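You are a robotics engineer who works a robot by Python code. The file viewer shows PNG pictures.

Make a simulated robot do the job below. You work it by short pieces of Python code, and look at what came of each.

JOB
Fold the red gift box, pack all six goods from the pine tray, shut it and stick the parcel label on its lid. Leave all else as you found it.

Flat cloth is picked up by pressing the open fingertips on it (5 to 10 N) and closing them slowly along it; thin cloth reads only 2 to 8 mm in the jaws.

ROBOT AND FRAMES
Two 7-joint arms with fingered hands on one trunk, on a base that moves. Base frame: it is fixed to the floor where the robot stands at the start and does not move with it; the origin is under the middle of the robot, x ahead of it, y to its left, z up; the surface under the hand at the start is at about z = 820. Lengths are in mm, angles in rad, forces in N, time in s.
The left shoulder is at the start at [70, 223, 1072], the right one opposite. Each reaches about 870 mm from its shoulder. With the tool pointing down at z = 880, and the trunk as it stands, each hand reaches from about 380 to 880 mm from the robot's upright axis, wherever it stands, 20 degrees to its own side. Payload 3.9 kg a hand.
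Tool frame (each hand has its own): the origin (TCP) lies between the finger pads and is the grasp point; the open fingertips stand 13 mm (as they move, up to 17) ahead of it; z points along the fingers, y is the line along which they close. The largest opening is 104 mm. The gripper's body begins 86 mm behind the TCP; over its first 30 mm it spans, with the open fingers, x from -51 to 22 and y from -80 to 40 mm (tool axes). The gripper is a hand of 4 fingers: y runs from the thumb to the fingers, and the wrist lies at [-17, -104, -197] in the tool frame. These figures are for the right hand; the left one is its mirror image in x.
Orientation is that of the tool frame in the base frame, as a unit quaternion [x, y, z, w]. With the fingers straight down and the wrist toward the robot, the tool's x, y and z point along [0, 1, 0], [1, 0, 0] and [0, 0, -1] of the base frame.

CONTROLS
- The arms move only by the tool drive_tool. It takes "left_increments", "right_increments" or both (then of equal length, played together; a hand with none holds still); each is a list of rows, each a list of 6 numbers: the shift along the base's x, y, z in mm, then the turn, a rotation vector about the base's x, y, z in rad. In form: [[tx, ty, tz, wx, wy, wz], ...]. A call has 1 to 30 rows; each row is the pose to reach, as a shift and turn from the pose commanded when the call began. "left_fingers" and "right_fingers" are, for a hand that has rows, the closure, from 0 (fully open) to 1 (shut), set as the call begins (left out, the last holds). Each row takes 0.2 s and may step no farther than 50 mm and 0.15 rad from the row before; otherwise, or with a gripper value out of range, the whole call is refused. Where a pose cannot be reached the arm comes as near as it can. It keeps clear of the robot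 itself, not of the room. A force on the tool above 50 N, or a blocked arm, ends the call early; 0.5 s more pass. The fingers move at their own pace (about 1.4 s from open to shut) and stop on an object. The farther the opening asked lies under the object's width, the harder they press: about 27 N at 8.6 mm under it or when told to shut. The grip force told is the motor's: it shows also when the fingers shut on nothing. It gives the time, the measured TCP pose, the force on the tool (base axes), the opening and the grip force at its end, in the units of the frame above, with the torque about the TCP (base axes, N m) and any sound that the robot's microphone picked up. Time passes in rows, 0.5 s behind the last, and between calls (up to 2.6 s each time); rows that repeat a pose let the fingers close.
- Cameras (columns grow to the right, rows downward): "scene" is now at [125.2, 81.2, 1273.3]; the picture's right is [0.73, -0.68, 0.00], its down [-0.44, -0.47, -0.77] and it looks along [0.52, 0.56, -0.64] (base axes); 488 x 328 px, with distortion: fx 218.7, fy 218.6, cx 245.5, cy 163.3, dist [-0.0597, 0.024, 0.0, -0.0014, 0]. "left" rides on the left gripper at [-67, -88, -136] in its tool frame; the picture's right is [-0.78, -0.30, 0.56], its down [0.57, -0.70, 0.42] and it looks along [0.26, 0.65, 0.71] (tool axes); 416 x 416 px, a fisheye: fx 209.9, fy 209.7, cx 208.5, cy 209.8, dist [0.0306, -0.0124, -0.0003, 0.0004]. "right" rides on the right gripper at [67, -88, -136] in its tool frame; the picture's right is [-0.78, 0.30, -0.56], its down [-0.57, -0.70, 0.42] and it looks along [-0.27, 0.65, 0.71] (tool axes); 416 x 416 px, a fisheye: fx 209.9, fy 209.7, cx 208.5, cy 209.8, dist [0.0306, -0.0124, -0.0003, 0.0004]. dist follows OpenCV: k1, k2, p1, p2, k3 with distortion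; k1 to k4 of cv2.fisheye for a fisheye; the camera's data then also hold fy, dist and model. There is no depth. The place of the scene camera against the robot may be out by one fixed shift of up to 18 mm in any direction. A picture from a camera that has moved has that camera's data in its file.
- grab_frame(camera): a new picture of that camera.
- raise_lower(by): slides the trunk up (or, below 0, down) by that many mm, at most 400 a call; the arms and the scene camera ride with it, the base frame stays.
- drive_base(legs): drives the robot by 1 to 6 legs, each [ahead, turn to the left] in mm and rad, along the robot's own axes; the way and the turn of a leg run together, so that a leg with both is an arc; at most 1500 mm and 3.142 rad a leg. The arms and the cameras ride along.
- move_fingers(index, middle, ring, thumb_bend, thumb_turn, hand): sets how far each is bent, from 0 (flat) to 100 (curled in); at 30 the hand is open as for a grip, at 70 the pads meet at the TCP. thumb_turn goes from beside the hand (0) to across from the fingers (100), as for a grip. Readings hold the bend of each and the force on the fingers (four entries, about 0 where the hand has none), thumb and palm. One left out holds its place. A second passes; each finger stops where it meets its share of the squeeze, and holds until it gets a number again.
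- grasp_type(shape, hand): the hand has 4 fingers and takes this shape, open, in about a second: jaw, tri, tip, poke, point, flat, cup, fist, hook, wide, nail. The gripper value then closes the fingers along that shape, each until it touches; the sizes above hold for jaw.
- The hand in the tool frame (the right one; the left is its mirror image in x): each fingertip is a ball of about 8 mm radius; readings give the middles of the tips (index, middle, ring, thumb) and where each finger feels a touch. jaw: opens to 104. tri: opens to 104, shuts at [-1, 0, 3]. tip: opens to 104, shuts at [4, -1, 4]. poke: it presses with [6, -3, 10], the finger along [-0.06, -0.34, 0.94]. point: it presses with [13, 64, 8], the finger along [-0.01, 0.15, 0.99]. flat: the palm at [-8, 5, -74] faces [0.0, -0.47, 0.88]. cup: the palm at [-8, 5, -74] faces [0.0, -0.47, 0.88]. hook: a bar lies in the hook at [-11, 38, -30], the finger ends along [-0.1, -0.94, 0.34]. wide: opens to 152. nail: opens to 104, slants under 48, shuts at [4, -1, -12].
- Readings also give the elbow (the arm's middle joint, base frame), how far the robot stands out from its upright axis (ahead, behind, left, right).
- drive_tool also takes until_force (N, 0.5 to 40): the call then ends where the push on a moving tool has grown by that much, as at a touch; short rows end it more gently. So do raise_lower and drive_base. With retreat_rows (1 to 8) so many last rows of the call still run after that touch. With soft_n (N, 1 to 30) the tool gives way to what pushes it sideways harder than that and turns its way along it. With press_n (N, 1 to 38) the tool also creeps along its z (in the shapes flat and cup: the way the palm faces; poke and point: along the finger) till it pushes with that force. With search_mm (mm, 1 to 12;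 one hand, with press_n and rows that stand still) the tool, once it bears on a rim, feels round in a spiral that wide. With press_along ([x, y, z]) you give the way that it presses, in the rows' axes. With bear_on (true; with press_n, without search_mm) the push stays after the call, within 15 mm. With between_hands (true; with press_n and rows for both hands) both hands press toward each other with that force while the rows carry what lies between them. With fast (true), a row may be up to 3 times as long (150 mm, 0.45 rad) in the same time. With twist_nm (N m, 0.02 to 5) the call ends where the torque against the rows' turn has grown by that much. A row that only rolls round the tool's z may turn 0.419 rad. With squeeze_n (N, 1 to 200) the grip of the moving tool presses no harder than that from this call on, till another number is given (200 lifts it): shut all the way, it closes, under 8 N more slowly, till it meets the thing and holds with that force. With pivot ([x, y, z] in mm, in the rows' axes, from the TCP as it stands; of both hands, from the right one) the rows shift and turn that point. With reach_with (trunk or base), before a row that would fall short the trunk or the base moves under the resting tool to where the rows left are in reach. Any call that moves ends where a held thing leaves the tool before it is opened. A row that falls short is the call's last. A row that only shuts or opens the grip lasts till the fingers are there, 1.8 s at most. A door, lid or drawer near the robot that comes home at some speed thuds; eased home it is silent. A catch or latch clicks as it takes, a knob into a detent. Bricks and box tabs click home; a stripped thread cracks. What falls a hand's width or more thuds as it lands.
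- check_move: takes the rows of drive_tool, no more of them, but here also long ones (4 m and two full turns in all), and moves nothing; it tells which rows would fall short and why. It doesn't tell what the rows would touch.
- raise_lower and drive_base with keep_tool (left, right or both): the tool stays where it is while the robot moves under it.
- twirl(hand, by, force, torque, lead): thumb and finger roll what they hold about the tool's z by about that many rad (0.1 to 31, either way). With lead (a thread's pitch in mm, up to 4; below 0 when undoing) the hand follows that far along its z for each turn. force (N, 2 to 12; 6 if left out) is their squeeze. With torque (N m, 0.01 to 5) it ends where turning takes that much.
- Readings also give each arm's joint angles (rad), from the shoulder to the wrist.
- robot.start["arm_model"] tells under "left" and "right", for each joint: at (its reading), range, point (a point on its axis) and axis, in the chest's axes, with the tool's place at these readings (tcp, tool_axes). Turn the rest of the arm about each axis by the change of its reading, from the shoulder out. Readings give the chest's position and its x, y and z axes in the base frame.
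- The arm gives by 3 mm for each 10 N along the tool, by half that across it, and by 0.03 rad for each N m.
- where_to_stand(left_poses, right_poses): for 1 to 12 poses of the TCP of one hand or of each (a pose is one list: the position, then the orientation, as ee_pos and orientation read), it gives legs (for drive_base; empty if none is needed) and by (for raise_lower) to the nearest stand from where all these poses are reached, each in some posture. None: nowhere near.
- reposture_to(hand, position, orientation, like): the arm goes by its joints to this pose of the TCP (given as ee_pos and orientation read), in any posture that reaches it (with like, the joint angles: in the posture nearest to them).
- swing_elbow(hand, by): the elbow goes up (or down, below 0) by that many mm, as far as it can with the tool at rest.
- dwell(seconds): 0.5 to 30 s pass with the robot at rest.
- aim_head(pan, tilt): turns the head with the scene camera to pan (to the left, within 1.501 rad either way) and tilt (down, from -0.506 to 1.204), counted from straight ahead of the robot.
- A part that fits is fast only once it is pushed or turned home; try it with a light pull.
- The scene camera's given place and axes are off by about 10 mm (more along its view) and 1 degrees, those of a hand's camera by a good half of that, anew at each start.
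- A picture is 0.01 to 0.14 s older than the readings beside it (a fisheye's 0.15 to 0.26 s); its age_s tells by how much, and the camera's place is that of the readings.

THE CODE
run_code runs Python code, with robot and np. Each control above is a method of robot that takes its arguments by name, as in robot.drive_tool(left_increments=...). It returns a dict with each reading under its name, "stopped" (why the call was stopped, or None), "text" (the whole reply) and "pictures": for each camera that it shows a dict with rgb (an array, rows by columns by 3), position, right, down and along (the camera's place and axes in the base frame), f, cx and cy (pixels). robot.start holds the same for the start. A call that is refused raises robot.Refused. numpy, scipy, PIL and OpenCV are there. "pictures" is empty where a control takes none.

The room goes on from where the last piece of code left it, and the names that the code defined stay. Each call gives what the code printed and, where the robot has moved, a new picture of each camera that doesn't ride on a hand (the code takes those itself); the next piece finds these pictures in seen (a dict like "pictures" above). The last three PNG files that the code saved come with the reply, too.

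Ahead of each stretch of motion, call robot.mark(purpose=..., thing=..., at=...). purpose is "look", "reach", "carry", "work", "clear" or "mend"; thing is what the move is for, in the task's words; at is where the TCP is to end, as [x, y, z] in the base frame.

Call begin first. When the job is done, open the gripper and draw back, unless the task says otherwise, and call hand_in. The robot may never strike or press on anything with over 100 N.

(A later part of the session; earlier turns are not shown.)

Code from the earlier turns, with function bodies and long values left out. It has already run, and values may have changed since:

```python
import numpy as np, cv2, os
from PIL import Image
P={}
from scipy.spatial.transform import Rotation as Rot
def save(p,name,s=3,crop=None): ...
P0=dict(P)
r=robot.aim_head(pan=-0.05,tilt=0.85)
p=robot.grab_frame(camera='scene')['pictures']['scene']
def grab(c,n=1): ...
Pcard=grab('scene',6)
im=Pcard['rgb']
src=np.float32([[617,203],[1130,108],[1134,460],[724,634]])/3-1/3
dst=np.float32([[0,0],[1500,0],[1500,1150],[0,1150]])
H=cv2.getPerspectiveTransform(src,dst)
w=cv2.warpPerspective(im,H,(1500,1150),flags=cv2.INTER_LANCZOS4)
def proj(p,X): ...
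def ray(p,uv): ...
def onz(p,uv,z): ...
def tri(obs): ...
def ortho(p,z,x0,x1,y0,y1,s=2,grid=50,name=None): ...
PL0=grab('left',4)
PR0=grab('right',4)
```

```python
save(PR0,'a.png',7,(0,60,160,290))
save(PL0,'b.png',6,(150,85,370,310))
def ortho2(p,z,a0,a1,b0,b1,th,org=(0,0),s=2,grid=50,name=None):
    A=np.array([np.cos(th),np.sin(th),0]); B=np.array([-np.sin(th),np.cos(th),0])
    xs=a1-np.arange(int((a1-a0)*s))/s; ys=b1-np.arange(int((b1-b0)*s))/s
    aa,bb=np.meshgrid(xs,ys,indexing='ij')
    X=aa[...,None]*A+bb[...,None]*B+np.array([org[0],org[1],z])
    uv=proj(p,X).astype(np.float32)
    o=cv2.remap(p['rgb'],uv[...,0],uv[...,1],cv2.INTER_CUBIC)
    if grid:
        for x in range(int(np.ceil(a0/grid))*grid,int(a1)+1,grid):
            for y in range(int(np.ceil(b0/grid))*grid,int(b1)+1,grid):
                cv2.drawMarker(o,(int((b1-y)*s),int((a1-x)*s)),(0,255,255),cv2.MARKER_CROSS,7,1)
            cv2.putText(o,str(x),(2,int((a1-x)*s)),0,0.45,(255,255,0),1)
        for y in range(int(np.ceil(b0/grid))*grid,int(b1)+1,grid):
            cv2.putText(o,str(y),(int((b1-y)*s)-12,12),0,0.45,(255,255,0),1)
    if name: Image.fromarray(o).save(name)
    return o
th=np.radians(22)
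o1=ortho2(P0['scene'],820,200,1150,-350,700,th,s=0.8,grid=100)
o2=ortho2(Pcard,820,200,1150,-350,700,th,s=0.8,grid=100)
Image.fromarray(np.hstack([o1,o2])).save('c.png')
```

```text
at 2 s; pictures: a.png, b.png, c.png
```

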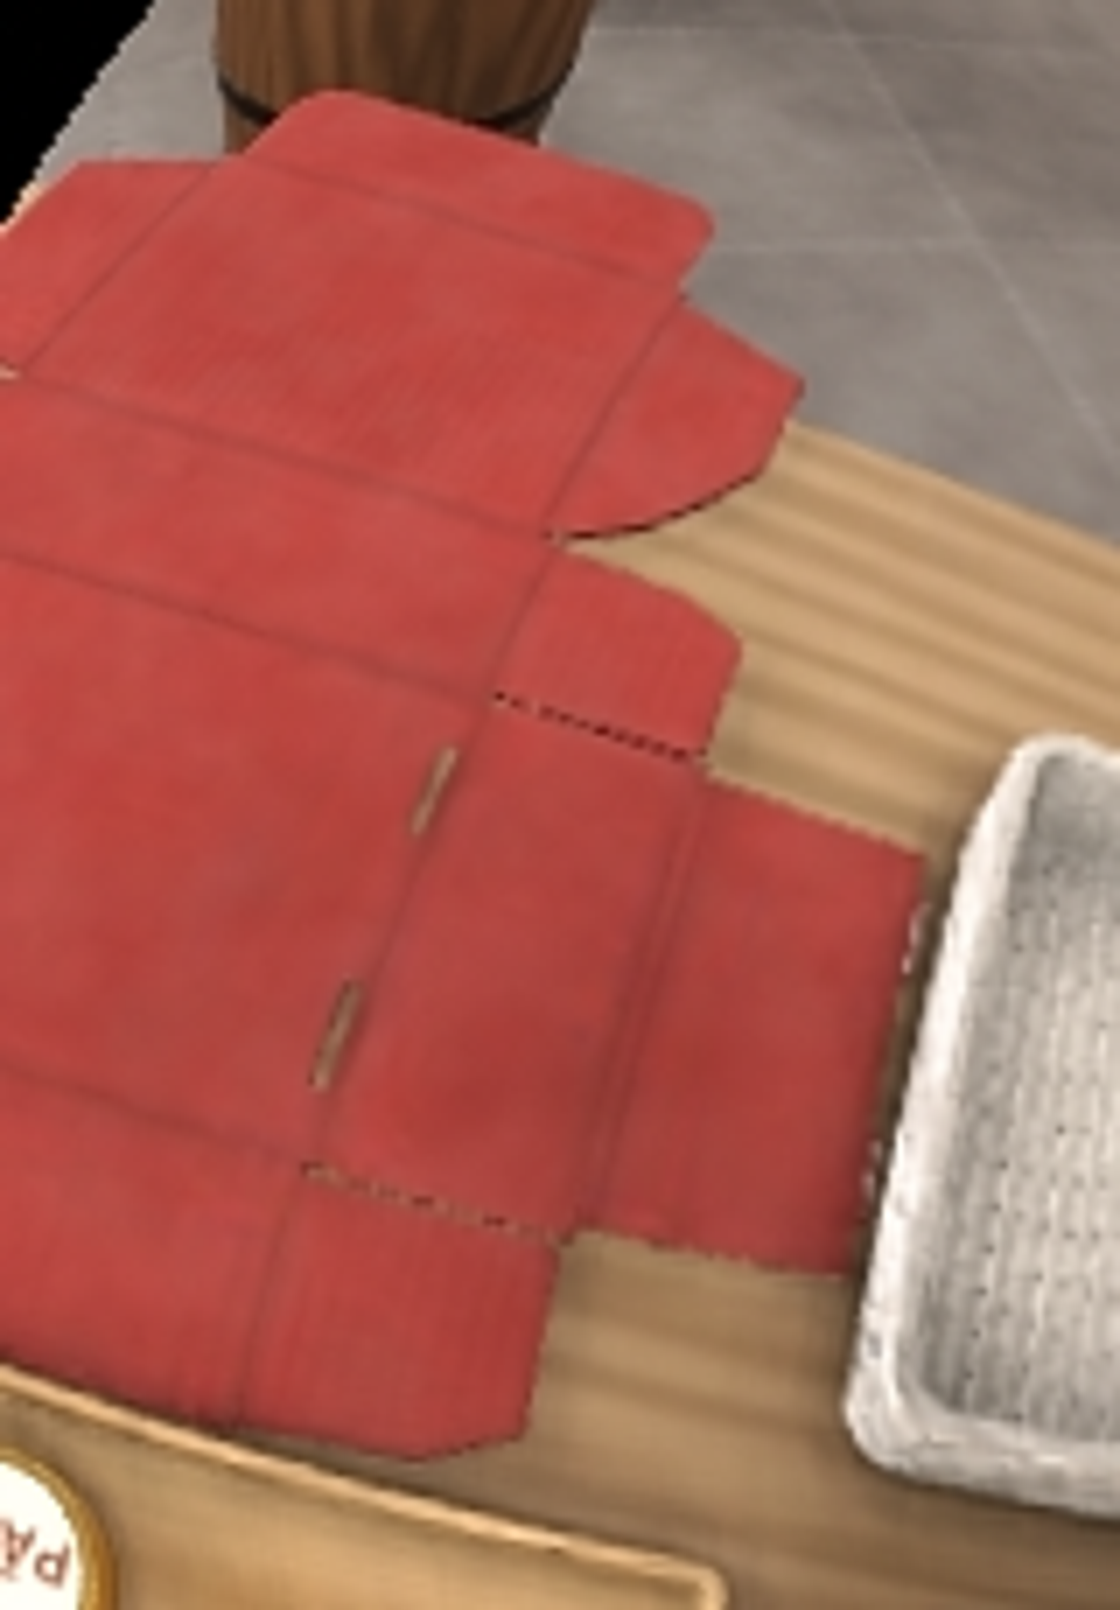

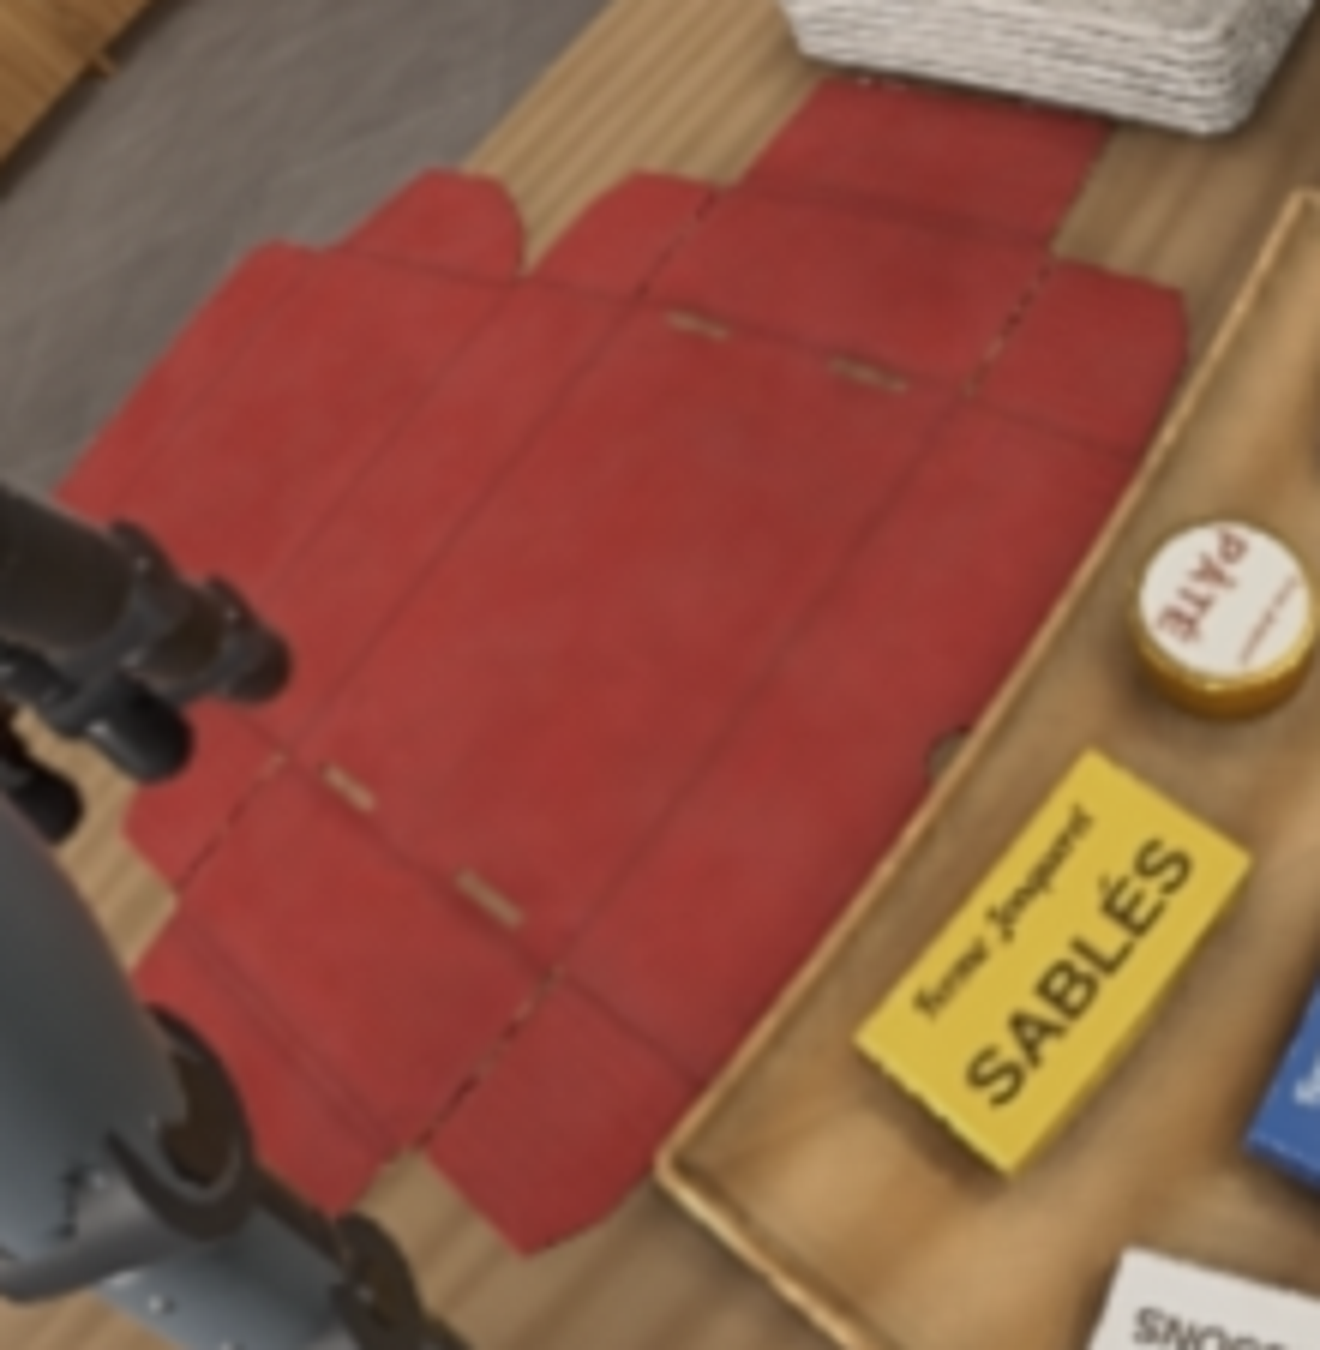

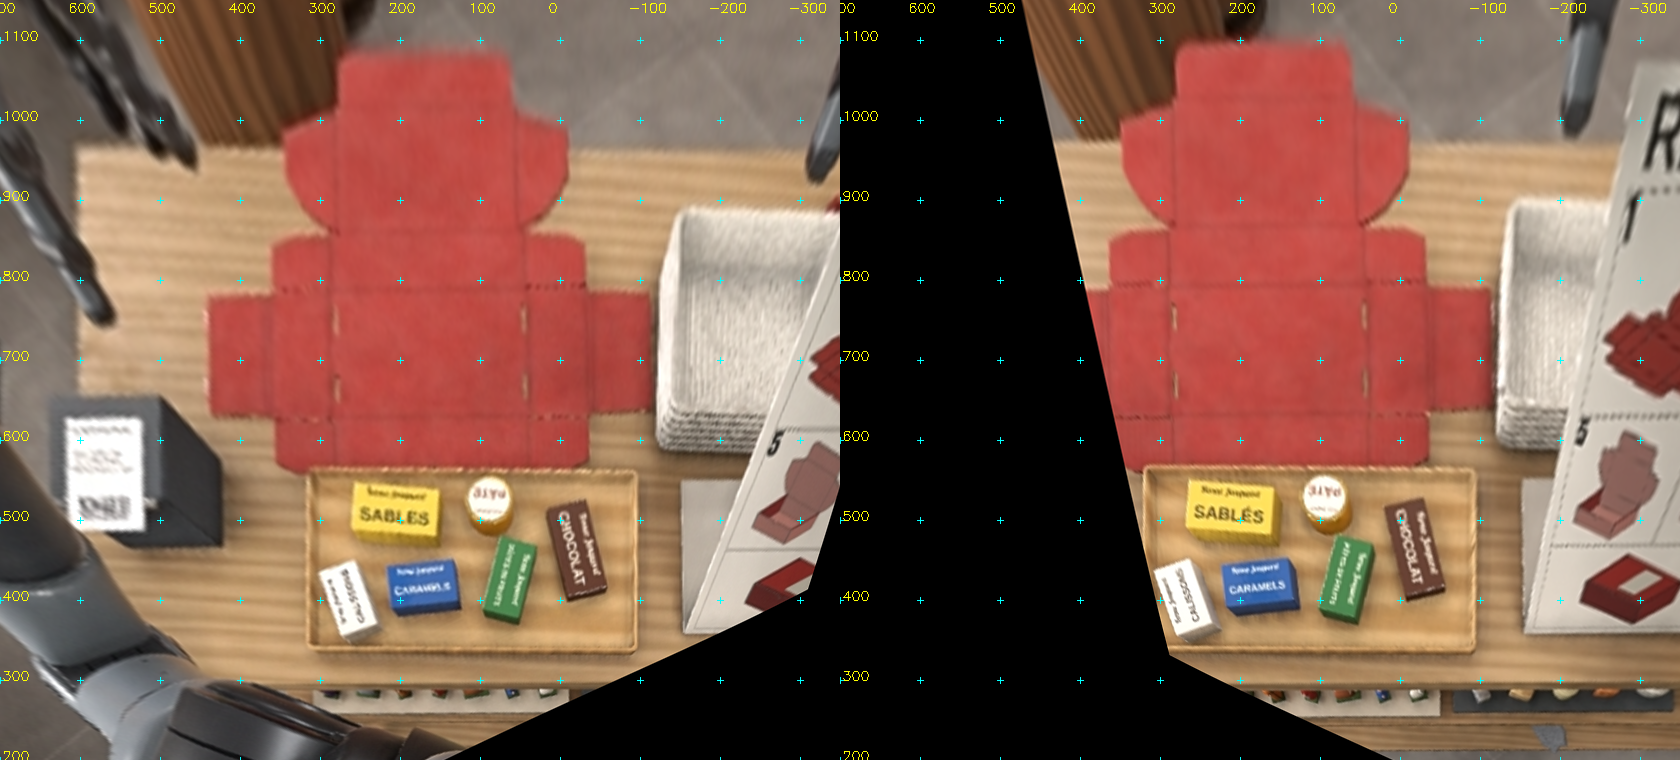

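```python
robot.mark(purpose='look',thing='room between the base and the counter',at=[559,71,1083])
r=robot.aim_head(pan=0.38,tilt=1.2)
Pdown=grab('scene',3)
save(Pdown,'a.png',3)
print(Pdown['position'])
```

```text
[ 113.3   25.4 1227.6]
at 3 s; pictures: scene, a.png
```

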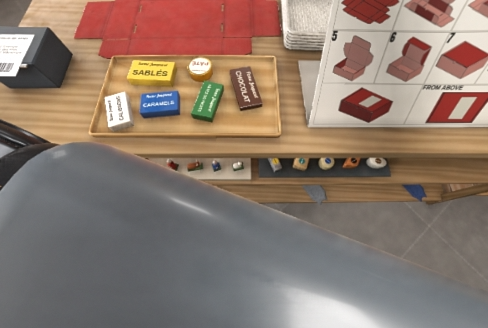

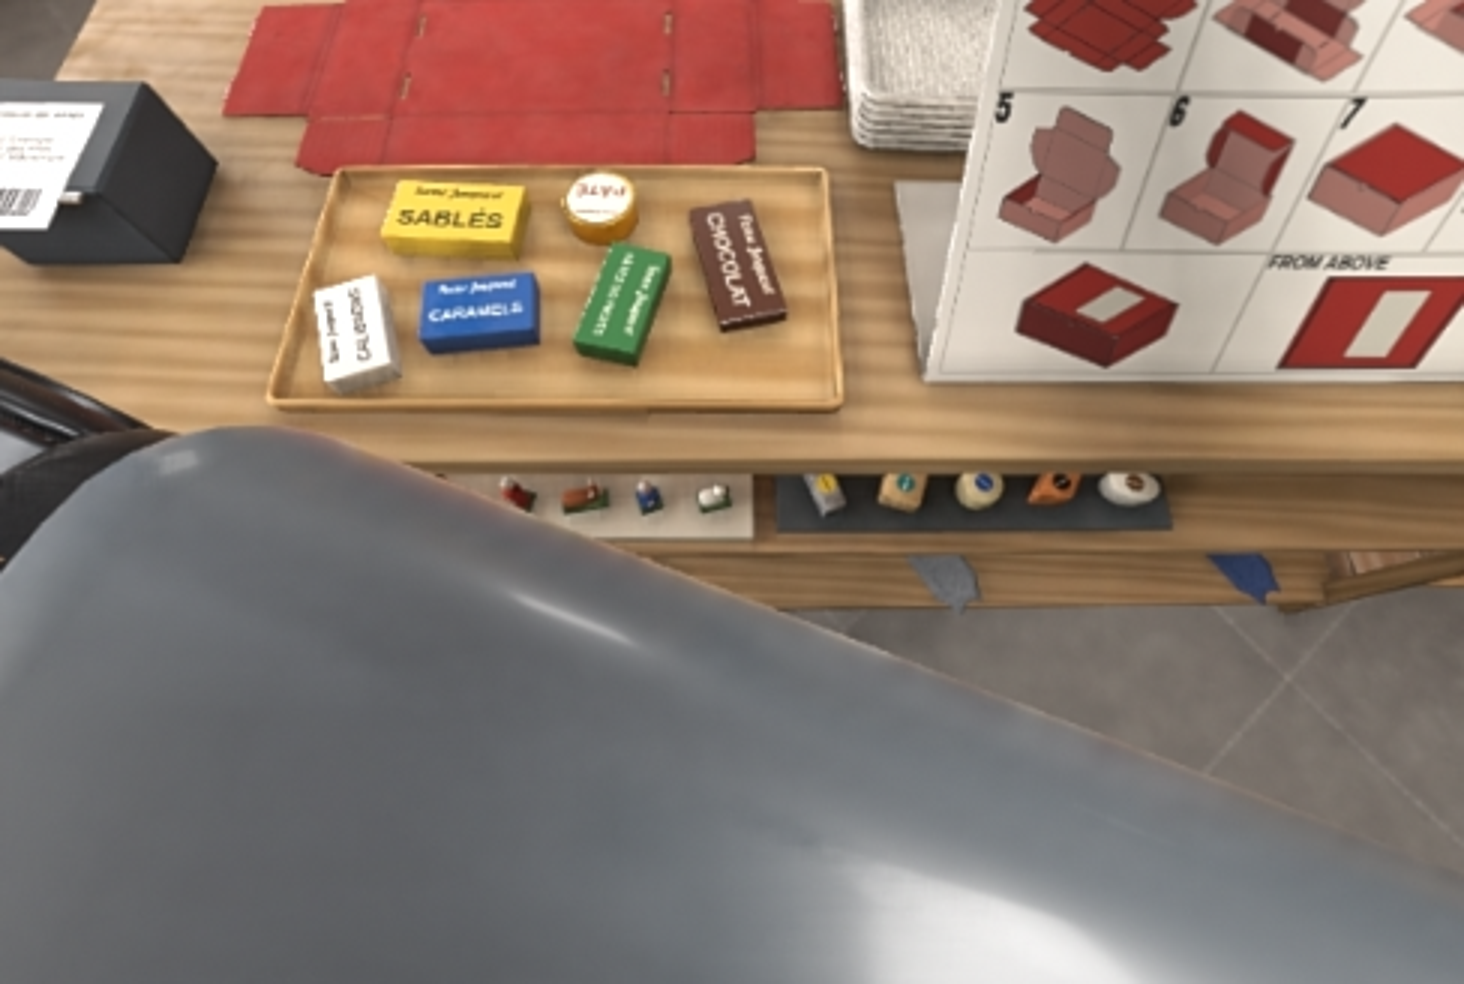

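```python
A=np.array([np.cos(th),np.sin(th),0]); B=np.array([-np.sin(th),np.cos(th),0]); Z=np.array([0,0,1.])
def ab(X): X=np.asarray(X); return np.round(np.array([X@A,X@B,X[...,2]]).T,1)
for uv in [(1282,612),(1300,612)]: print('foot',ab(onz(Pdown,np.array(uv)/3-1/3,0)))
for uv in [(1135,665)]: print('foot card',ab(onz(Pcard,np.array(uv)/3-1/3,0)))
for uv in [(500,457),(1400,458)]: print('edge',ab(onz(Pdown,np.array(uv)/3-1/3,820)))
for z in [100,150,200,250]: print('low shelf',z,ab(onz(Pdown,np.array((1000,608))/3,z)))
for z in [450,500,550,600]: print('mid shelf',z,ab(onz(Pdown,np.array((1000,550))/3,z)))
X,e=tri([(Pcard,np.array((617,203))/3-1/3),(P0['scene'],np.array((1378,464))/3-1/3)]);print('card top',ab(X),e)
X,e=tri([(Pcard,np.array((1130,108))/3-1/3),(PR0,np.array((1003,898))/3-1/3)]);print('card top r',ab(X),e)
AM=robot.start['arm_model']
def fk(side,q,full=False):
    m=AM[side]; R=np.eye(3); t=np.zeros(3); pts=[];axs=[]
    for i in range(7):
        ax=np.array(m['axis'][i]); ax/=np.linalg.norm(ax); p=np.array(m['point'][i])
        pts.append(R@p+t); axs.append(R@ax)
        Ri=Rot.from_rotvec(ax*(q[i]-m['at'][i])).as_matrix()
        t=t+R@(p-Ri@p); R=R@Ri
    P=R@np.array(m['tcp'])+t; T=R@np.array(m['tool_axes']).T
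    return (P,T,np.array(pts),np.array(axs)) if full else (P,T)
from scipy.optimize import least_squares
def ik(side,P,T,q0):
    rg=np.array(AM[side]['range']); q0=np.clip(q0,rg[:,0]+.021,rg[:,1]-.021)
    def f(q):
        p,t=fk(side,q)
        return np.r_[p-P,300*Rot.from_matrix(t@T.T).as_rotvec(),0.5*(q-q0)]
    s=least_squares(f,q0,bounds=(rg[:,0]+.02,rg[:,1]-.02))
    return s.x,np.linalg.norm(s.fun[:6])
for s in ['left','right']:
    P_,T_,pts,axs=fk(s,AM[s]['at'],True)
    print(s,np.linalg.norm(pts[3]-pts[1]),np.linalg.norm(pts[5]-pts[3]),T_.T@(pts[5]-P_),T_.T@(pts[6]-P_),T_.T@axs[6])
```

```text
foot [  335.  -1074.9     0. ]
foot [  334.5 -1111.1     0. ]
foot card [  341.  -1082.3     0. ]
edge [298.5 142.8 820. ]
edge [ 295.7 -489.8  820. ]
low shelf 100 [ 329.4 -479.5  100. ]
low shelf 150 [ 319.9 -459.1  150. ]
low shelf 200 [ 310.4 -438.7  200. ]
low shelf 250 [ 300.9 -418.2  250. ]
mid shelf 450 [ 335.  -347.1  450. ]
mid shelf 500 [ 320.8 -326.   500. ]
mid shelf 550 [ 306.7 -304.9  550. ]
mid shelf 600 [ 292.5 -283.8  600. ]
card top [ 514.6 -157.8 1079.5] [array([0.2, 0.8]), array([ 0.4, -0.8])]
card top r [ 500.3 -538.2 1050.9] [array([-13.4,  17.4]), array([17.8, -2. ])]
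left 290.6669227827618 352.75087526468303 [  16.80921 -104.36238 -196.5192 ] [  16.80813  -71.27116 -152.61258] [ 1.96499386e-05 -6.01838419e-01 -7.98617904e-01]
right 290.65973233318715 342.46868469978386 [ -16.8607  -104.48035 -196.51383] [ -16.86948  -71.38474 -152.61052] [4.02790814e-05 6.01806416e-01 7.98642017e-01]
at 3 s; pictures: none, as the robot has not moved
```

```python
def brief(r,sides=('left','right')):
    print('t',r['t'],'stopped',r['stopped'])
    for s in sides:
        print(s,'abz',ab(r[s+'_ee_pos']),'F',ab(r[s+'_ft_force']),'T',r[s+'_torque'],'w',r[s+'_gripper_width'],'gf',r[s+'_gripper_force'],'ff',r[s+'_finger forces'])
    known=set(robot.start.keys())
    for l in r['text'].split('\n'):
        k=l.split(':')[0]
        if k not in known: print('  >',l)
# plan
def sim(legs,x=-2.5,y=-0.1,h=0.004):
    for d,t in legs:
        if abs(t)<1e-6: x+=d*np.cos(h); y+=d*np.sin(h)
        else: x+=d/t*(np.sin(h+t)-np.sin(h)); y+=-d/t*(np.cos(h+t)-np.cos(h))
        h+=t
    return x,y,h
x,y,h=sim([[0,0.15],[-200,0]])
tg=55*A+195*B
dx=np.array([tg[0]-x,tg[1]-y,0]); ang=np.arctan2(dx@B,dx@A); L=np.linalg.norm(dx)*ang/np.sin(ang)
legs=[[0,0.15],[-200,0],[0,th+2*ang-h],[L,-2*ang]]
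print(legs,sim(legs),tg)
robot.mark(purpose='reach',thing='red gift box blank (stand square before it)',at=list(np.round(614*A+266*B+1083*Z)))
r=robot.drive_base(legs=[[float(a),float(b)] for a,b in legs])
brief(r); print(r['robot x, y, heading'],r['stands out'],r['chest position'])
r=robot.aim_head(pan=0,tilt=0.72)
PS=grab('scene',3); save(PS,'a.png',3)
```

```text
[[0, 0.15], [-200, 0], [0, np.float64(1.2950575088681133)], [np.float64(306.91357786761375), np.float64(-1.0650850734293607)]] (np.float64(-22.053173714929585), np.float64(201.40421427839874), np.float64(0.3839724354387526)) [-22.05317371 201.40421428   0.        ]
t 11.6 stopped None
left abz [ 433.6  665.9 1037.5] F [-0.9  0.1 -0.9] T [0.02, 0.01, -0.02] w 103.8 gf 0.0 ff [0.0, 0.1, 0.0, 0.1, 0.0, 0.0]
right abz [ 611.1  261.9 1083.5] F [-0.2 -1.   0.1] T [0.0, 0.05, -0.01] w 103.8 gf 0.0 ff [0.0, 0.0, 0.0, 0.1, 0.0, 0.1]
[-25.8, 199.4, 0.379] [636.0, 235.0, 547.0, 333.0] [-22.8, 199.8, 1071.3]
at 13 s; pictures: scene, a.png
```

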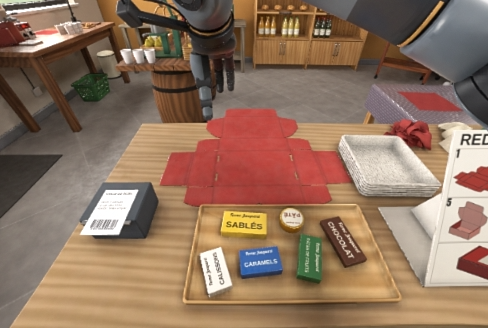

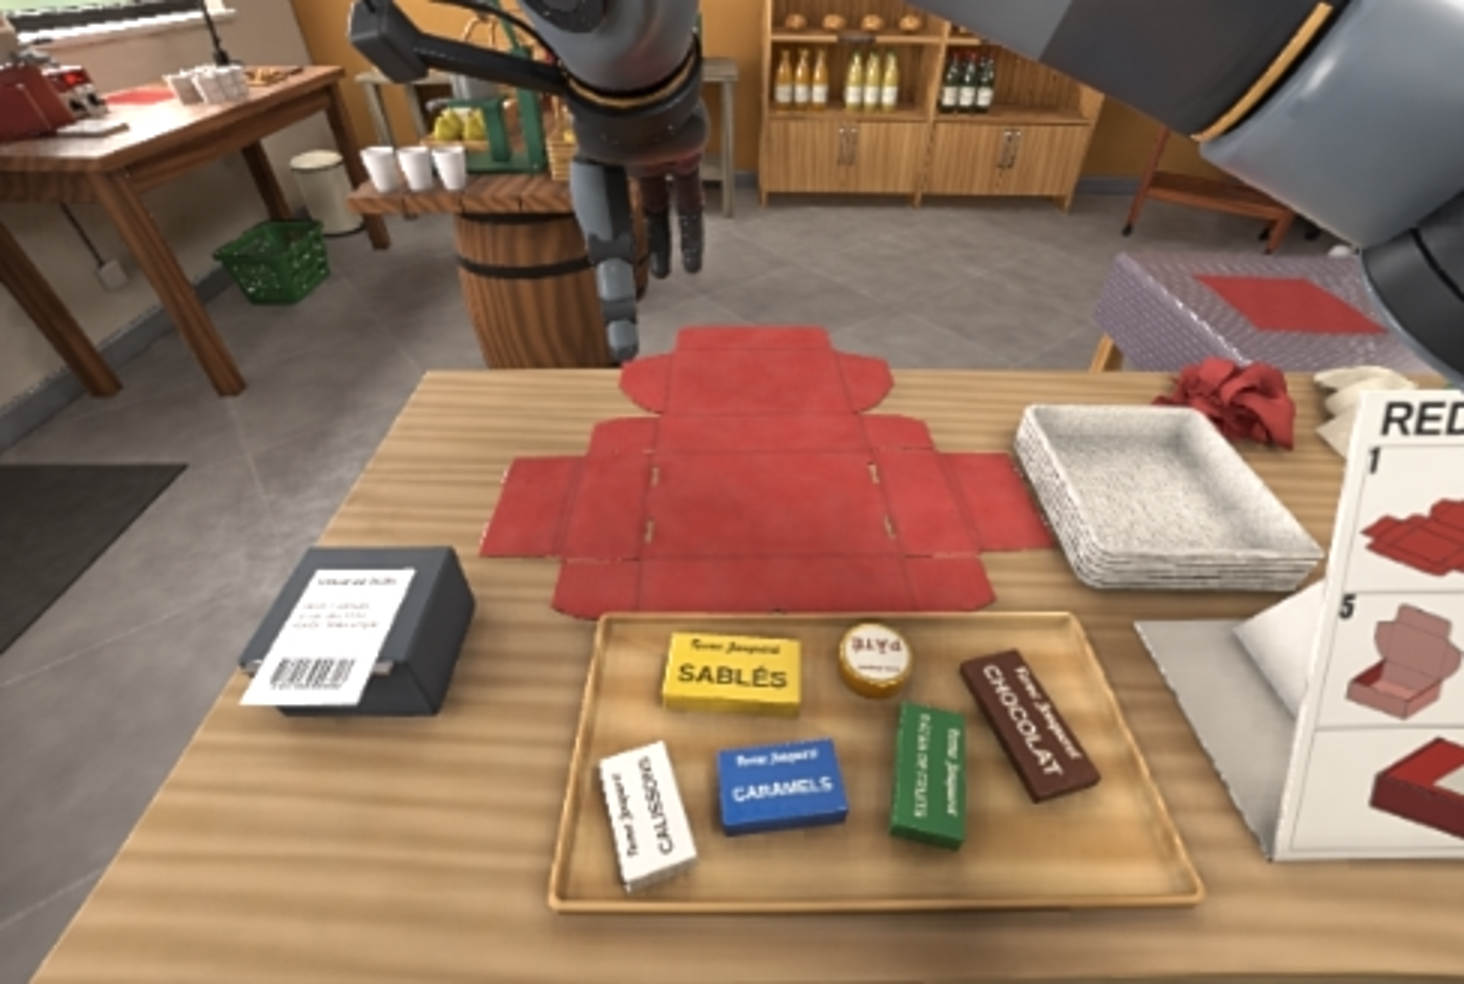

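```python
PL1=grab('left',4); PR1=grab('right',4)
views0=dict(s0=P0['scene'],s1=Pcard,s2=Pdown,s3=PS,l0=PL0,r0=PR0,l1=PL1,r1=PR1)
os_={k:ortho2(v,822,300,1100,-200,600,th,s=0.9,grid=100) for k,v in views0.items()}
Image.fromarray(np.vstack([np.hstack([os_['s3'],os_['l1']]),np.hstack([os_['r1'],os_['l0']])])).save('a.png')
save(PL1,'b.png',2.5); save(PR1,'c.png',2.5)
```

```text
at 13 s; pictures: a.png, b.png, c.png
```

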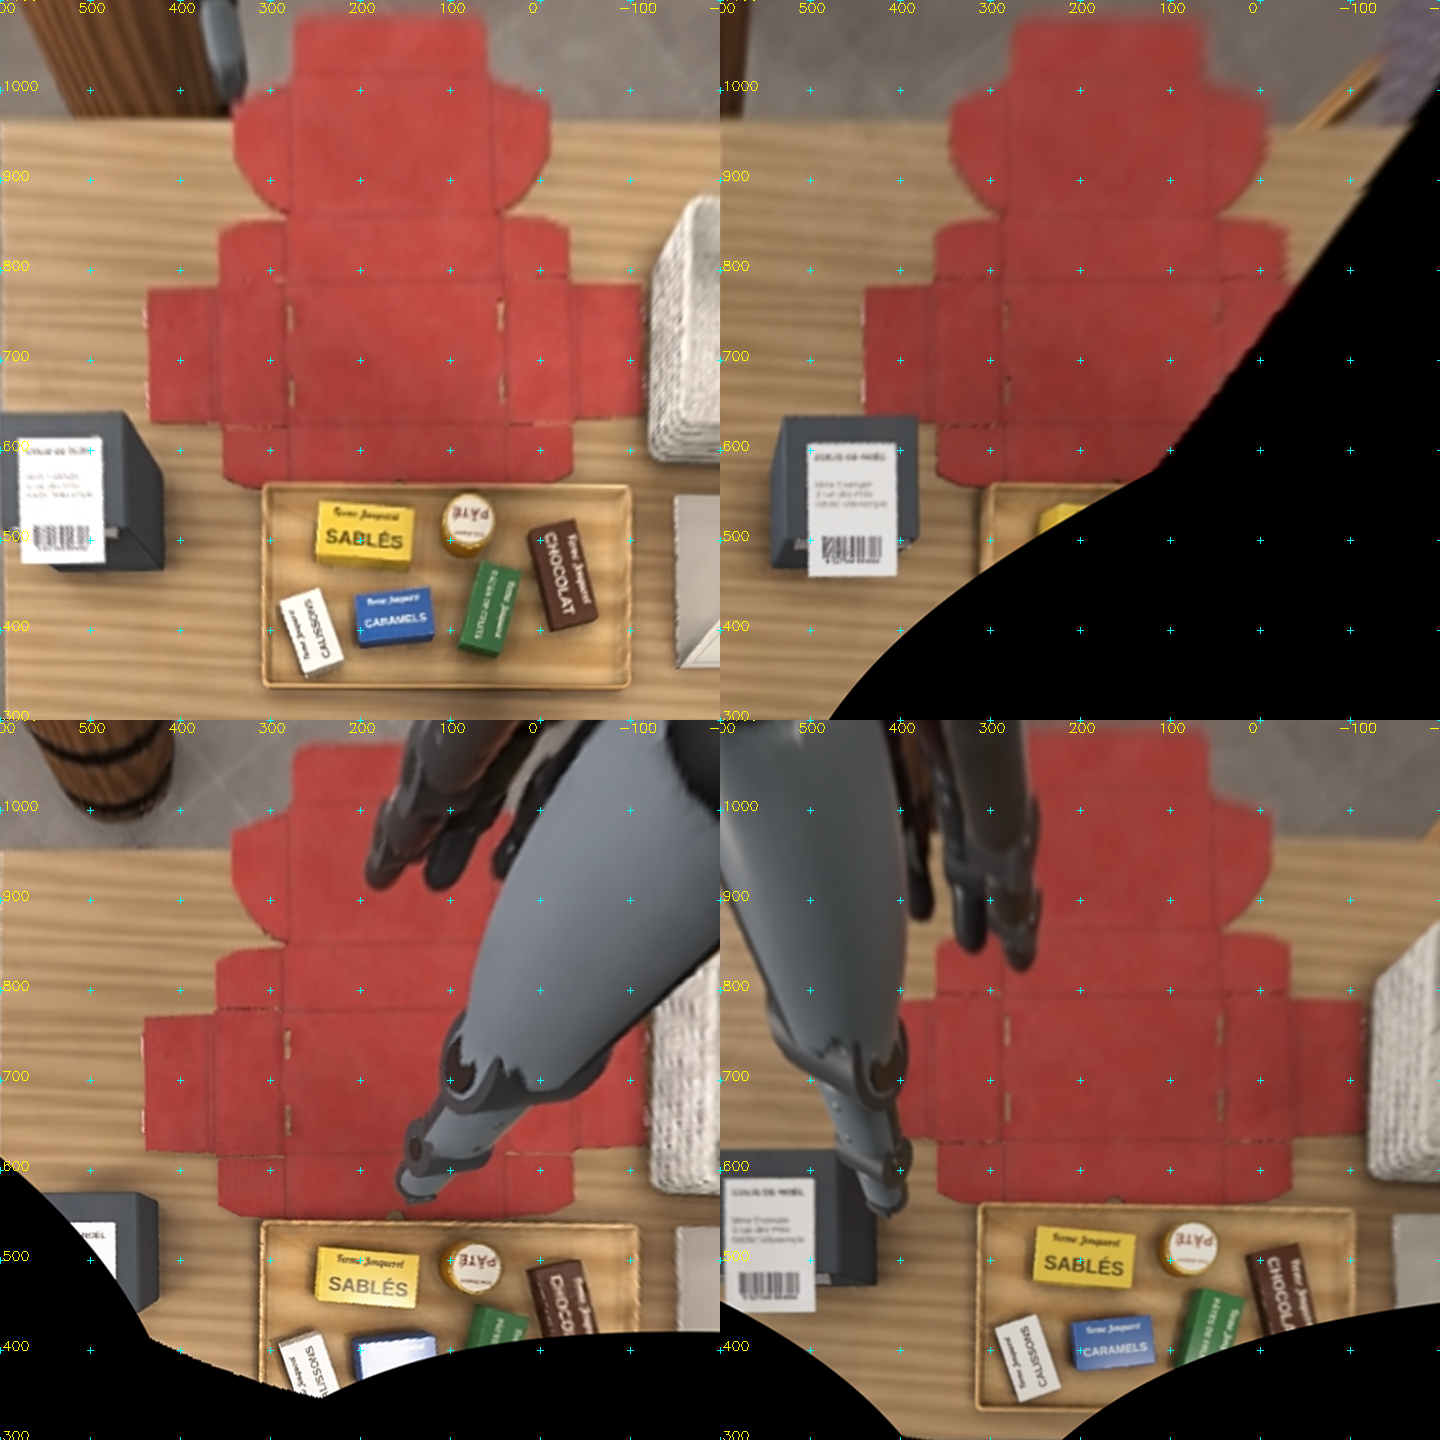

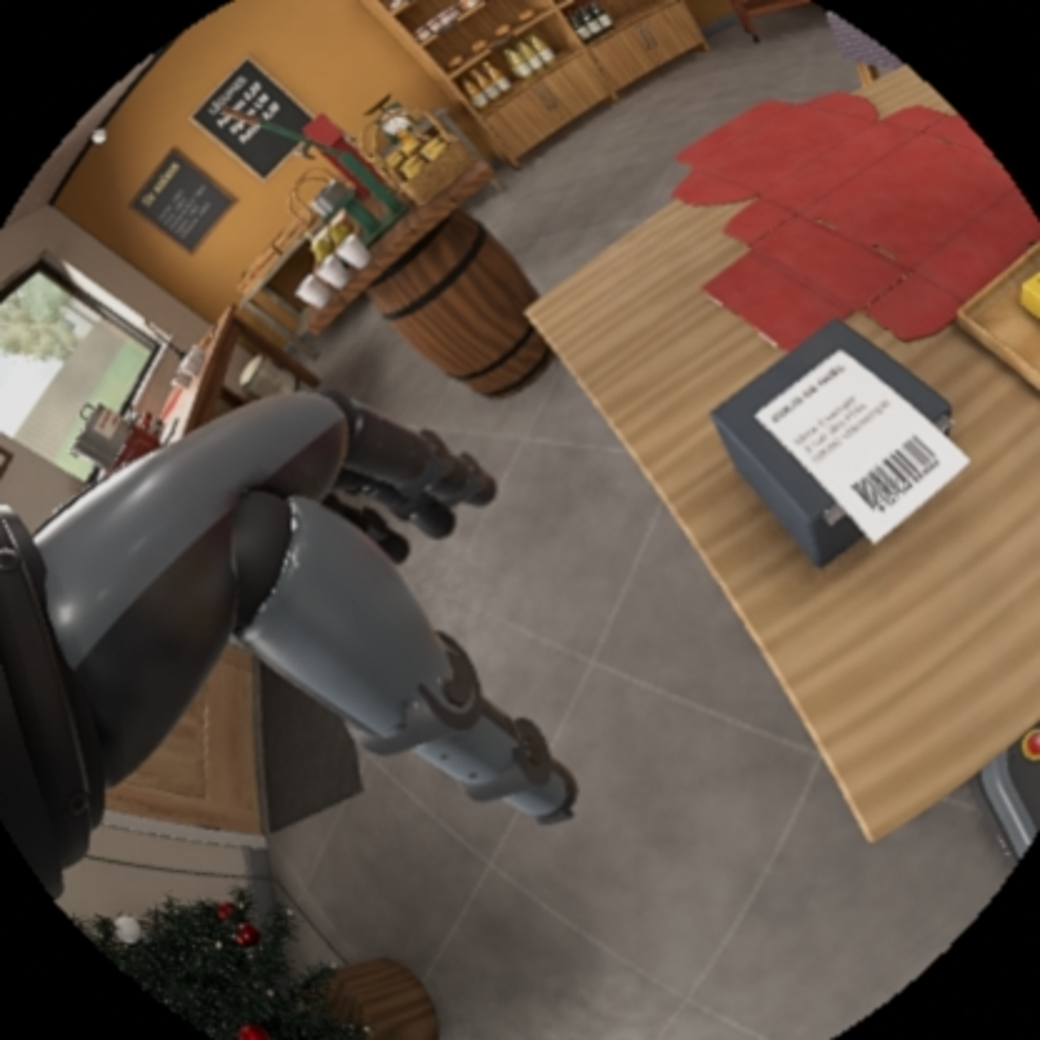

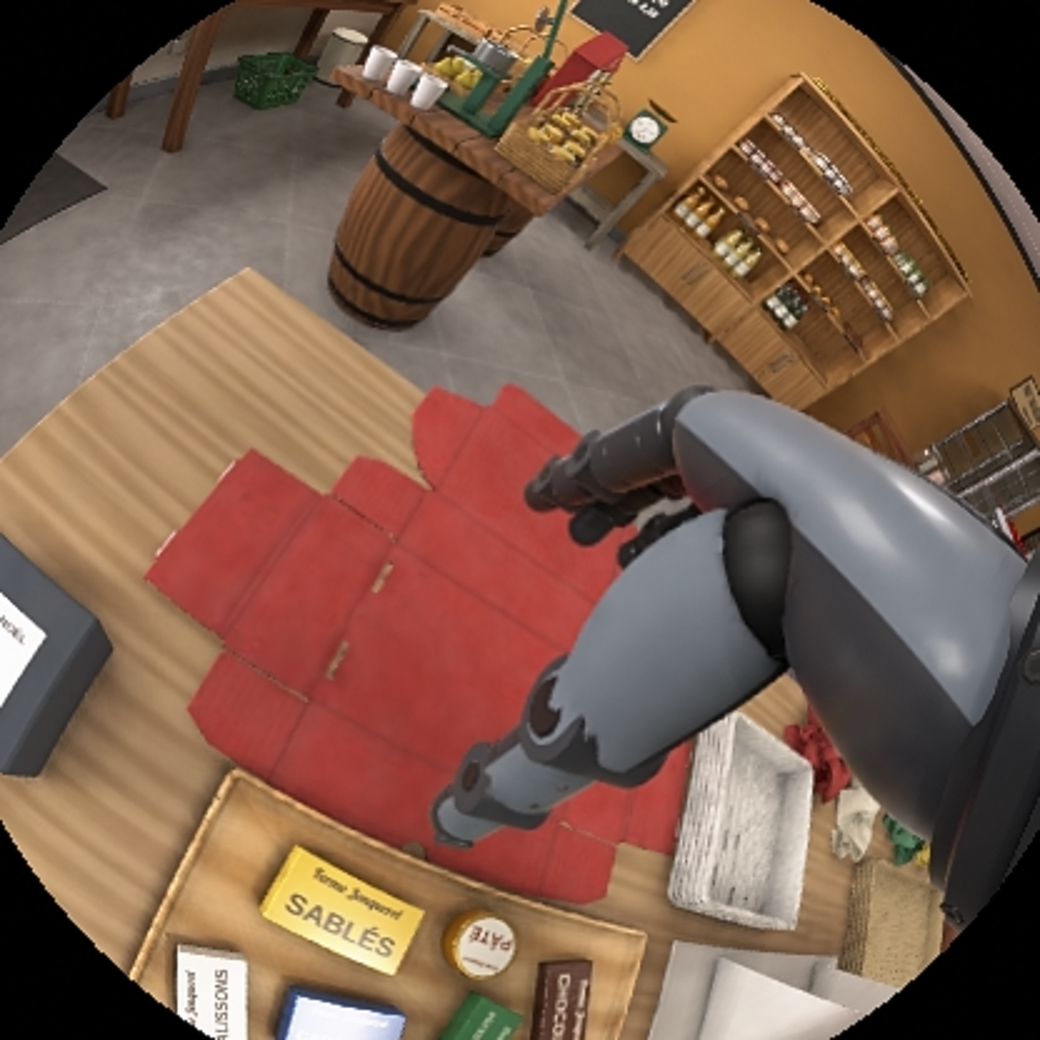

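```python
def W(a,b,z): return a*A+b*B+z*Z
def patch(p,a,b,z,h,s=2):
    o=ortho2(p,z,a-h,a+h,b-h,b+h,th,s=s,grid=0).astype(np.float32)
    f=(o[...,1]+5)/(o[...,0]+5)
    return f,o
pts=[(747,278),(665,277),(749,44),(667,42),(778,437),(631,435),(785,-110),(637,-110),(840,357),(578,353),(848,-32),(580,-35),(863,285),(866,48),(990,340),(992,-12),(1012,275),(1015,60),(780,358),(628,355),(788,-33),(635,-36)]
obs=[]
for i,(a,b) in enumerate(pts):
    t,_=patch(views0['s3'],a,b,822,20)
    row=[]
    for k,v in views0.items():
        f,o=patch(v,a,b,822,38)
        m=cv2.matchTemplate(f,t,cv2.TM_CCOEFF_NORMED)
        j=np.unravel_index(m.argmax(),m.shape)
        if m.max()>(0.85 if i>3 else 0.6) and o.sum(-1).min()>30 and 0<j[0]<m.shape[0]-1 and 0<j[1]<m.shape[1]-1:
            da=18-j[0]/2; db=18-j[1]/2
            obs.append((i,k,proj(v,W(a+da,b+db,822)))); row.append(f'{k}({da},{db})')
    print(i,' '.join(row))
def corr(p,x):
    R0=np.array([p['right'],p['down'],p['along']]).T
    R=R0@Rot.from_rotvec(x[3:6]).as_matrix()
    q=dict(p); q['position']=p['position']+R0@x[:3]; q['right'],q['down'],q['along']=R.T
    if len(x)>6: q['position']=q['position']+x[6]*A+x[7]*B+x[8]*Z
    return q
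def unpack(x): return dict(s=x[0:9],l=x[9:15],r=x[15:21]),x[21],x[22:].reshape(-1,2)
def res(x):
    c,z,P_=unpack(x); V={k:corr(v,c[k[0]]) for k,v in views0.items()}
    o=[(proj(V[k],W(*P_[i],z))-uv)/0.4 for i,k,uv in obs]
    pr=np.r_[c['s'][:3]/7,c['s'][3:6]/0.012,c['s'][6:]/6,c['l'][:3]/4,c['l'][3:]/0.007,c['r'][:3]/4,c['r'][3:]/0.007,(z-822)/5]
    return np.r_[np.ravel(o),pr]
x0=np.r_[np.zeros(21),822,np.ravel(pts)]
s=least_squares(res,x0,loss='soft_l1',x_scale='jac')
CAL,zb,PB=unpack(s.x); print({k:np.round(v,4) for k,v in CAL.items()},zb); print(np.round(PB,1)); print(np.std(s.fun[:-22])*0.4)
```

```text
0 s0(-2.0,1.5) s1(2.5,3.0) s2(3.0,2.0) s3(0.0,0.0) l0(7.5,3.5) l1(1.0,4.5) r1(-7.5,3.5)
1 s0(-3.5,1.5) s1(2.5,3.0) s2(1.5,2.5) s3(0.0,0.0) l0(6.5,4.5) l1(1.0,5.0) r1(-8.0,4.0)
2 s0(-1.5,1.5) s1(3.0,0.5) s3(0.0,0.0) l0(7.0,0.5) r0(-6.5,6.0)
3 s0(-1.5,1.0) s1(2.0,0.5) s2(-2.0,0.0) s3(0.0,0.0) l0(5.5,1.0) r0(-9.5,6.0)
4 s0(-2.0,2.0) s3(0.0,0.0) l1(2.5,3.0) r1(-9.0,4.0)
5 s0(-1.5,2.0) s2(2.5,4.5) s3(0.0,0.0) l1(8.5,5.5) r1(-8.5,5.0)
6 s0(-2.5,1.5) s1(3.0,0.5) s3(0.0,0.0) l0(4.5,-1.0) r0(-9.0,4.0)
7 s0(-3.0,1.0) s1(-0.5,0.0) s2(-4.5,0.0) s3(0.0,0.0) l0(2.5,0.0) r0(-10.0,5.0) r1(-10.5,-3.0)
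8 s0(-2.5,2.0) s1(4.5,4.5) s3(0.0,0.0) l0(7.0,3.5) l1(1.0,3.5) r1(-9.5,3.0)
9 s0(-1.5,1.5) s2(2.0,4.0) s3(0.0,0.0) l0(6.0,6.5) l1(2.0,6.0) r1(-9.0,5.5)
10 s0(-2.5,2.0) s1(4.5,1.0) s3(0.0,0.0) l0(5.0,-1.0) r0(-9.5,4.5)
11 s0(-2.5,1.0) s1(0.0,0.0) s2(-1.5,-0.5) s3(0.0,0.0) l0(4.0,1.0) r0(-9.5,6.0) r1(-10.5,-1.0)
12 s0(-2.0,4.5) s1(4.5,4.5) s3(0.0,0.0) l1(2.0,6.5) r1(-7.5,4.5)
13 s0(-3.5,1.0) s1(2.5,-1.0) s3(0.0,0.0) l0(4.5,2.0) r0(-10.0,5.5) l1(-2.0,6.5)
14 s0(17.0,-10.5) s1(17.0,-7.5) s3(0.0,0.0) l1(4.0,-17.5) r1(-7.0,-16.0)
15 s0(-3.0,2.0) s1(6.0,1.0) s3(0.0,0.0) l0(5.5,-2.5) r0(-11.5,4.0) l1(-0.5,-1.0)
16 s0(11.0,11.0) s1(15.5,8.5) s3(0.0,0.0) l1(1.0,3.0) r1(-8.5,0.5)
17 s0(-4.0,1.0) s1(6.5,0.5) s3(0.0,0.0) l0(5.0,-1.5) r0(-9.5,2.5) l1(-4.5,5.0)
18 s0(-3.0,0.5) s3(0.0,0.0) l0(8.5,3.5) l1(3.0,5.0) r1(-8.0,3.5)
19 s0(-3.0,2.0) s2(1.5,4.0) s3(0.0,0.0) l0(6.0,6.0) l1(2.0,4.5) r1(-10.0,5.0)
20 s0(-2.5,0.5) s1(3.5,-0.5) s3(0.0,0.0) l0(5.0,0.0) r0(-8.0,4.0)
21 s0(-2.0,0.5) s1(1.0,0.5) s2(-3.0,-0.5) s3(0.0,0.0) l0(3.5,1.0) r0(-9.5,6.0) r1(-10.5,-0.5)
{'s': array([-1.9769e+00, -3.2095e+00, -2.9746e+00, -3.4000e-03,  1.0900e-02,
        1.1000e-03, -4.4549e+00,  7.4783e+00,  1.9750e-01]), 'l': array([ 6.6475e+00,  4.7511e+00, -5.1741e+00,  2.8000e-03,  6.0000e-04,
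       -6.5000e-03]), 'r': array([ 3.1661e+00,  1.1032e+00,  3.1590e+00,  5.1000e-03, -9.0000e-04,
        4.4000e-03])} 825.4882965129215
[[ 740.5  279.6]
 [ 658.7  279.4]
 [ 743.4   45.8]
 [ 660.    44.3]
 [ 770.8  437.5]
 [ 625.9  437. ]
 [ 777.5 -108.7]
 [ 628.9 -107.7]
 [ 831.9  357.5]
 [ 572.1  356. ]
 [ 840.2  -30.8]
 [ 573.   -32.3]
 [ 856.5  287.5]
 [ 857.8   49.5]
 [ 984.6  322.5]
 [ 982.8  -11.9]
 [1004.6  275.3]
 [1006.6   59.2]
 [ 773.7  359.1]
 [ 621.1  357.5]
 [ 781.2  -32.2]
 [ 627.5  -33.5]]
0.38735601593766467
at 13 s; pictures: none, as the robot has not moved
```

```python
M=np.array([A,B,Z]).T   # abz -> base
R0=np.array([[0,1,0],[1,0,0],[0,0,-1.]]).T
def ori(yaw=0,pitch=0,roll=0):
    # abz frame; yaw: y_tool to the left; pitch: fingers lean toward +y_tool; roll: fingers lean toward +x_tool
    return Rot.from_euler('z',yaw,degrees=True).as_matrix()@R0@Rot.from_euler('x',-pitch,degrees=True).as_matrix()@Rot.from_euler('y',roll,degrees=True).as_matrix()
LAST=[r]
def upd(r):
    LAST[0]=r; return r
def meas(s,r=None):
    r=r or LAST[0]
    return M.T@np.array(r[s+'_ee_pos']), M.T@Rot.from_quat(r[s+'_orientation']).as_matrix()
CMD={s:meas(s) for s in ['left','right']}
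def tips(s,r=None):
    r=r or LAST[0]; p,R=meas(s,r); return p+np.array(r[s+'_fingertips'])@R.T
def interp(P0_,R0_,way,step=40,rstep=0.13,n=None):
    # way: list of (pos,R); even speed
    Ps=[P0_]+[np.array(w[0],float) for w in way]; Rs=[R0_]+[w[1] for w in way]
    out=[]
    for i in range(len(way)):
        rv=Rot.from_matrix(Rs[i+1]@Rs[i].T).as_rotvec(); d=Ps[i+1]-Ps[i]
        st=way[i][2] if len(way[i])>2 else step
        k=max(1,int(np.ceil(max(np.linalg.norm(d)/st,np.linalg.norm(rv)/rstep)-1e-6)))
        for j in range(1,k+1): out.append((Ps[i]+d*j/k,Rot.from_rotvec(rv*j/k).as_matrix()@Rs[i]))
    return out
def resamp(s,poses,n):
    allp=[CMD[s]]+poses; out=[]
    for j in range(1,n+1):
        t=j*len(poses)/n; i=min(int(t),len(poses)-1); f=t-i
        rv=Rot.from_matrix(allp[i+1][1]@allp[i][1].T).as_rotvec()
        out.append((allp[i][0]*(1-f)+allp[i+1][0]*f,Rot.from_rotvec(rv*f).as_matrix()@allp[i][1]))
    return out
def rows(s,poses):
    p0,r0=CMD[s]
    return [[float(v) for v in np.r_[M@(p-p0),M@Rot.from_matrix(R@r0.T).as_rotvec()]] for p,R in poses]
def plan(L=None,R=None,step=40,rstep=0.13,hold=0):
    ps={}
    if L is not None: ps['left']=interp(*CMD['left'],L,step,rstep)
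    if R is not None: ps['right']=interp(*CMD['right'],R,step,rstep)
    n=max(len(v) for v in ps.values())
    for s in ps:
        if len(ps[s])<n: ps[s]=resamp(s,ps[s],n)
        ps[s]=ps[s]+[ps[s][-1]]*hold
    return ps
def chk(L=None,R=None,**kw):
    ps=plan(L,R,**kw)
    for s in ps:
        if len(ps[s])>30: ps[s]=resamp(s,ps[s],30)
    r=robot.check_move(**{s+'_increments':rows(s,v) for s,v in ps.items()}); print(r['text']); return r
LOG=[]
def go(L=None,R=None,lf=None,rf=None,step=40,rstep=0.13,hold=0,quiet=False,**kw):
    ps=plan(L,R,step,rstep,hold); n=len(list(ps.values())[0])
    for i0 in range(0,n,30):
        a={s+'_increments':rows(s,v[i0:i0+30]) for s,v in ps.items()}
        if lf is not None and i0==0: a['left_fingers']=float(lf)
        if rf is not None and i0==0: a['right_fingers']=float(rf)
        r=upd(robot.drive_tool(**a,**kw)); LOG.append({k:v for k,v in r.items() if k!='pictures'})
        for s in ps:
            tgt=ps[s][min(i0+29,n-1)]; m=meas(s)
            if r['stopped'] or 'press_n' in kw or 'soft_n' in kw:
                CMD[s]=(m[0],tgt[1] if np.linalg.norm(Rot.from_matrix(m[1]@tgt[1].T).as_rotvec())<0.02 else m[1])
            else: CMD[s]=tgt
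        if r['stopped']: break
    if not quiet: brief(r,list(ps.keys()))
    return r
def chest():
    r=LAST[0]; return np.array(r['chest position']),np.array(r['chest axes']).T
def armsim(s,way,q=None,verbose=True,start=None):
    c,Rc=chest(); q=np.array(LAST[0][s+'_joint angles']) if q is None else q
    for p,R in interp(*(start or CMD[s]),way,step=50,rstep=0.15):
        q,e=ik(s,Rc.T@(M@p-c),Rc.T@M@R,q)
        P_,T_,pts,_=fk(s,q,True); pts=(pts@Rc.T+c)@M
        if verbose: print(np.round(p),'e%.1f'%e,'elbow',np.round(pts[3]),'wrist',np.round(pts[5]),np.round(q,2))
    return q
def cam(c,n=1):
    return corr(grab(c,n),CAL[c[0]])
print(CMD['left'][0],CMD['right'][0])
wayL=[([640,330,950],ori(-30,10)),([720,250,835],ori(-45,0))]
armsim('left',wayL); r_=chk(L=wayL); print(r_.keys())
```

```text
[ 433.92209357  665.83334004 1037.4       ] [ 611.40318179  261.82977159 1083.4       ]
[ 457.  629. 1028.] e0.0 elbow [152. 669. 931.] wrist [ 350.  653. 1222.] [ 0.02  0.99  0.8   2.33  1.31 -1.91  0.29]
[ 480.  591. 1018.] e0.0 elbow [161. 668. 930.] wrist [ 371.  623. 1210.] [ 0.05  0.99  0.68  2.37  1.28 -1.84  0.33]
[ 503.  554. 1008.] e0.0 elbow [174. 667. 932.] wrist [ 392.  593. 1198.] [ 0.09  1.    0.55  2.39  1.25 -1.76  0.36]
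[526. 517. 999.] e0.0 elbow [190. 665. 934.] wrist [ 414.  563. 1186.] [ 0.15  1.01  0.4   2.39  1.2  -1.69  0.4 ]
[548. 479. 989.] e0.0 elbow [209. 661. 937.] wrist [ 436.  533. 1174.] [ 0.23  1.01  0.24  2.38  1.14 -1.61  0.42]
[571. 442. 979.] e0.0 elbow [233. 653. 937.] wrist [ 459.  503. 1162.] [ 0.33  0.99  0.08  2.35  1.07 -1.55  0.44]
[594. 405. 969.] e0.0 elbow [258. 640. 936.] wrist [ 482.  473. 1150.] [ 0.43  0.95 -0.08  2.3   1.01 -1.5   0.44]
[617. 367. 960.] e0.0 elbow [283. 622. 933.] wrist [ 506.  443. 1138.] [ 0.52  0.9  -0.21  2.23  0.94 -1.45  0.43]
[640. 330. 950.] e0.0 elbow [306. 602. 930.] wrist [ 530.  413. 1125.] [ 0.61  0.83 -0.33  2.15  0.89 -1.4   0.4 ]
[660. 310. 921.] e0.0 elbow [322. 585. 929.] wrist [ 562.  395. 1102.] [ 0.66  0.77 -0.42  2.03  0.89 -1.36  0.32]
[680. 290. 892.] e0.0 elbow [338. 566. 929.] wrist [ 594.  376. 1079.] [ 0.72  0.71 -0.5   1.9   0.9  -1.32  0.24]
[700. 270. 864.] e0.0 elbow [355. 544. 931.] wrist [ 626.  356. 1056.] [ 0.79  0.64 -0.57  1.74  0.92 -1.29  0.14]
[720. 250. 835.] e0.0 elbow [372. 517. 936.] wrist [ 658.  336. 1031.] [ 0.86  0.56 -0.63  1.57  0.96 -1.25  0.04]
every row is in reach
left fingertips at the last pose, as now bent (base frame): [[623.0, 467.0, 831.0], [633.0, 488.0, 830.0], [642.0, 510.0, 834.0], [518.0, 525.0, 833.0]]
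dict_keys(['stopped', 'text', 'every row is in reach', 'left fingertips at the last pose, as now bent (base frame)', 'pictures'])
at 13 s; pictures: scene
```

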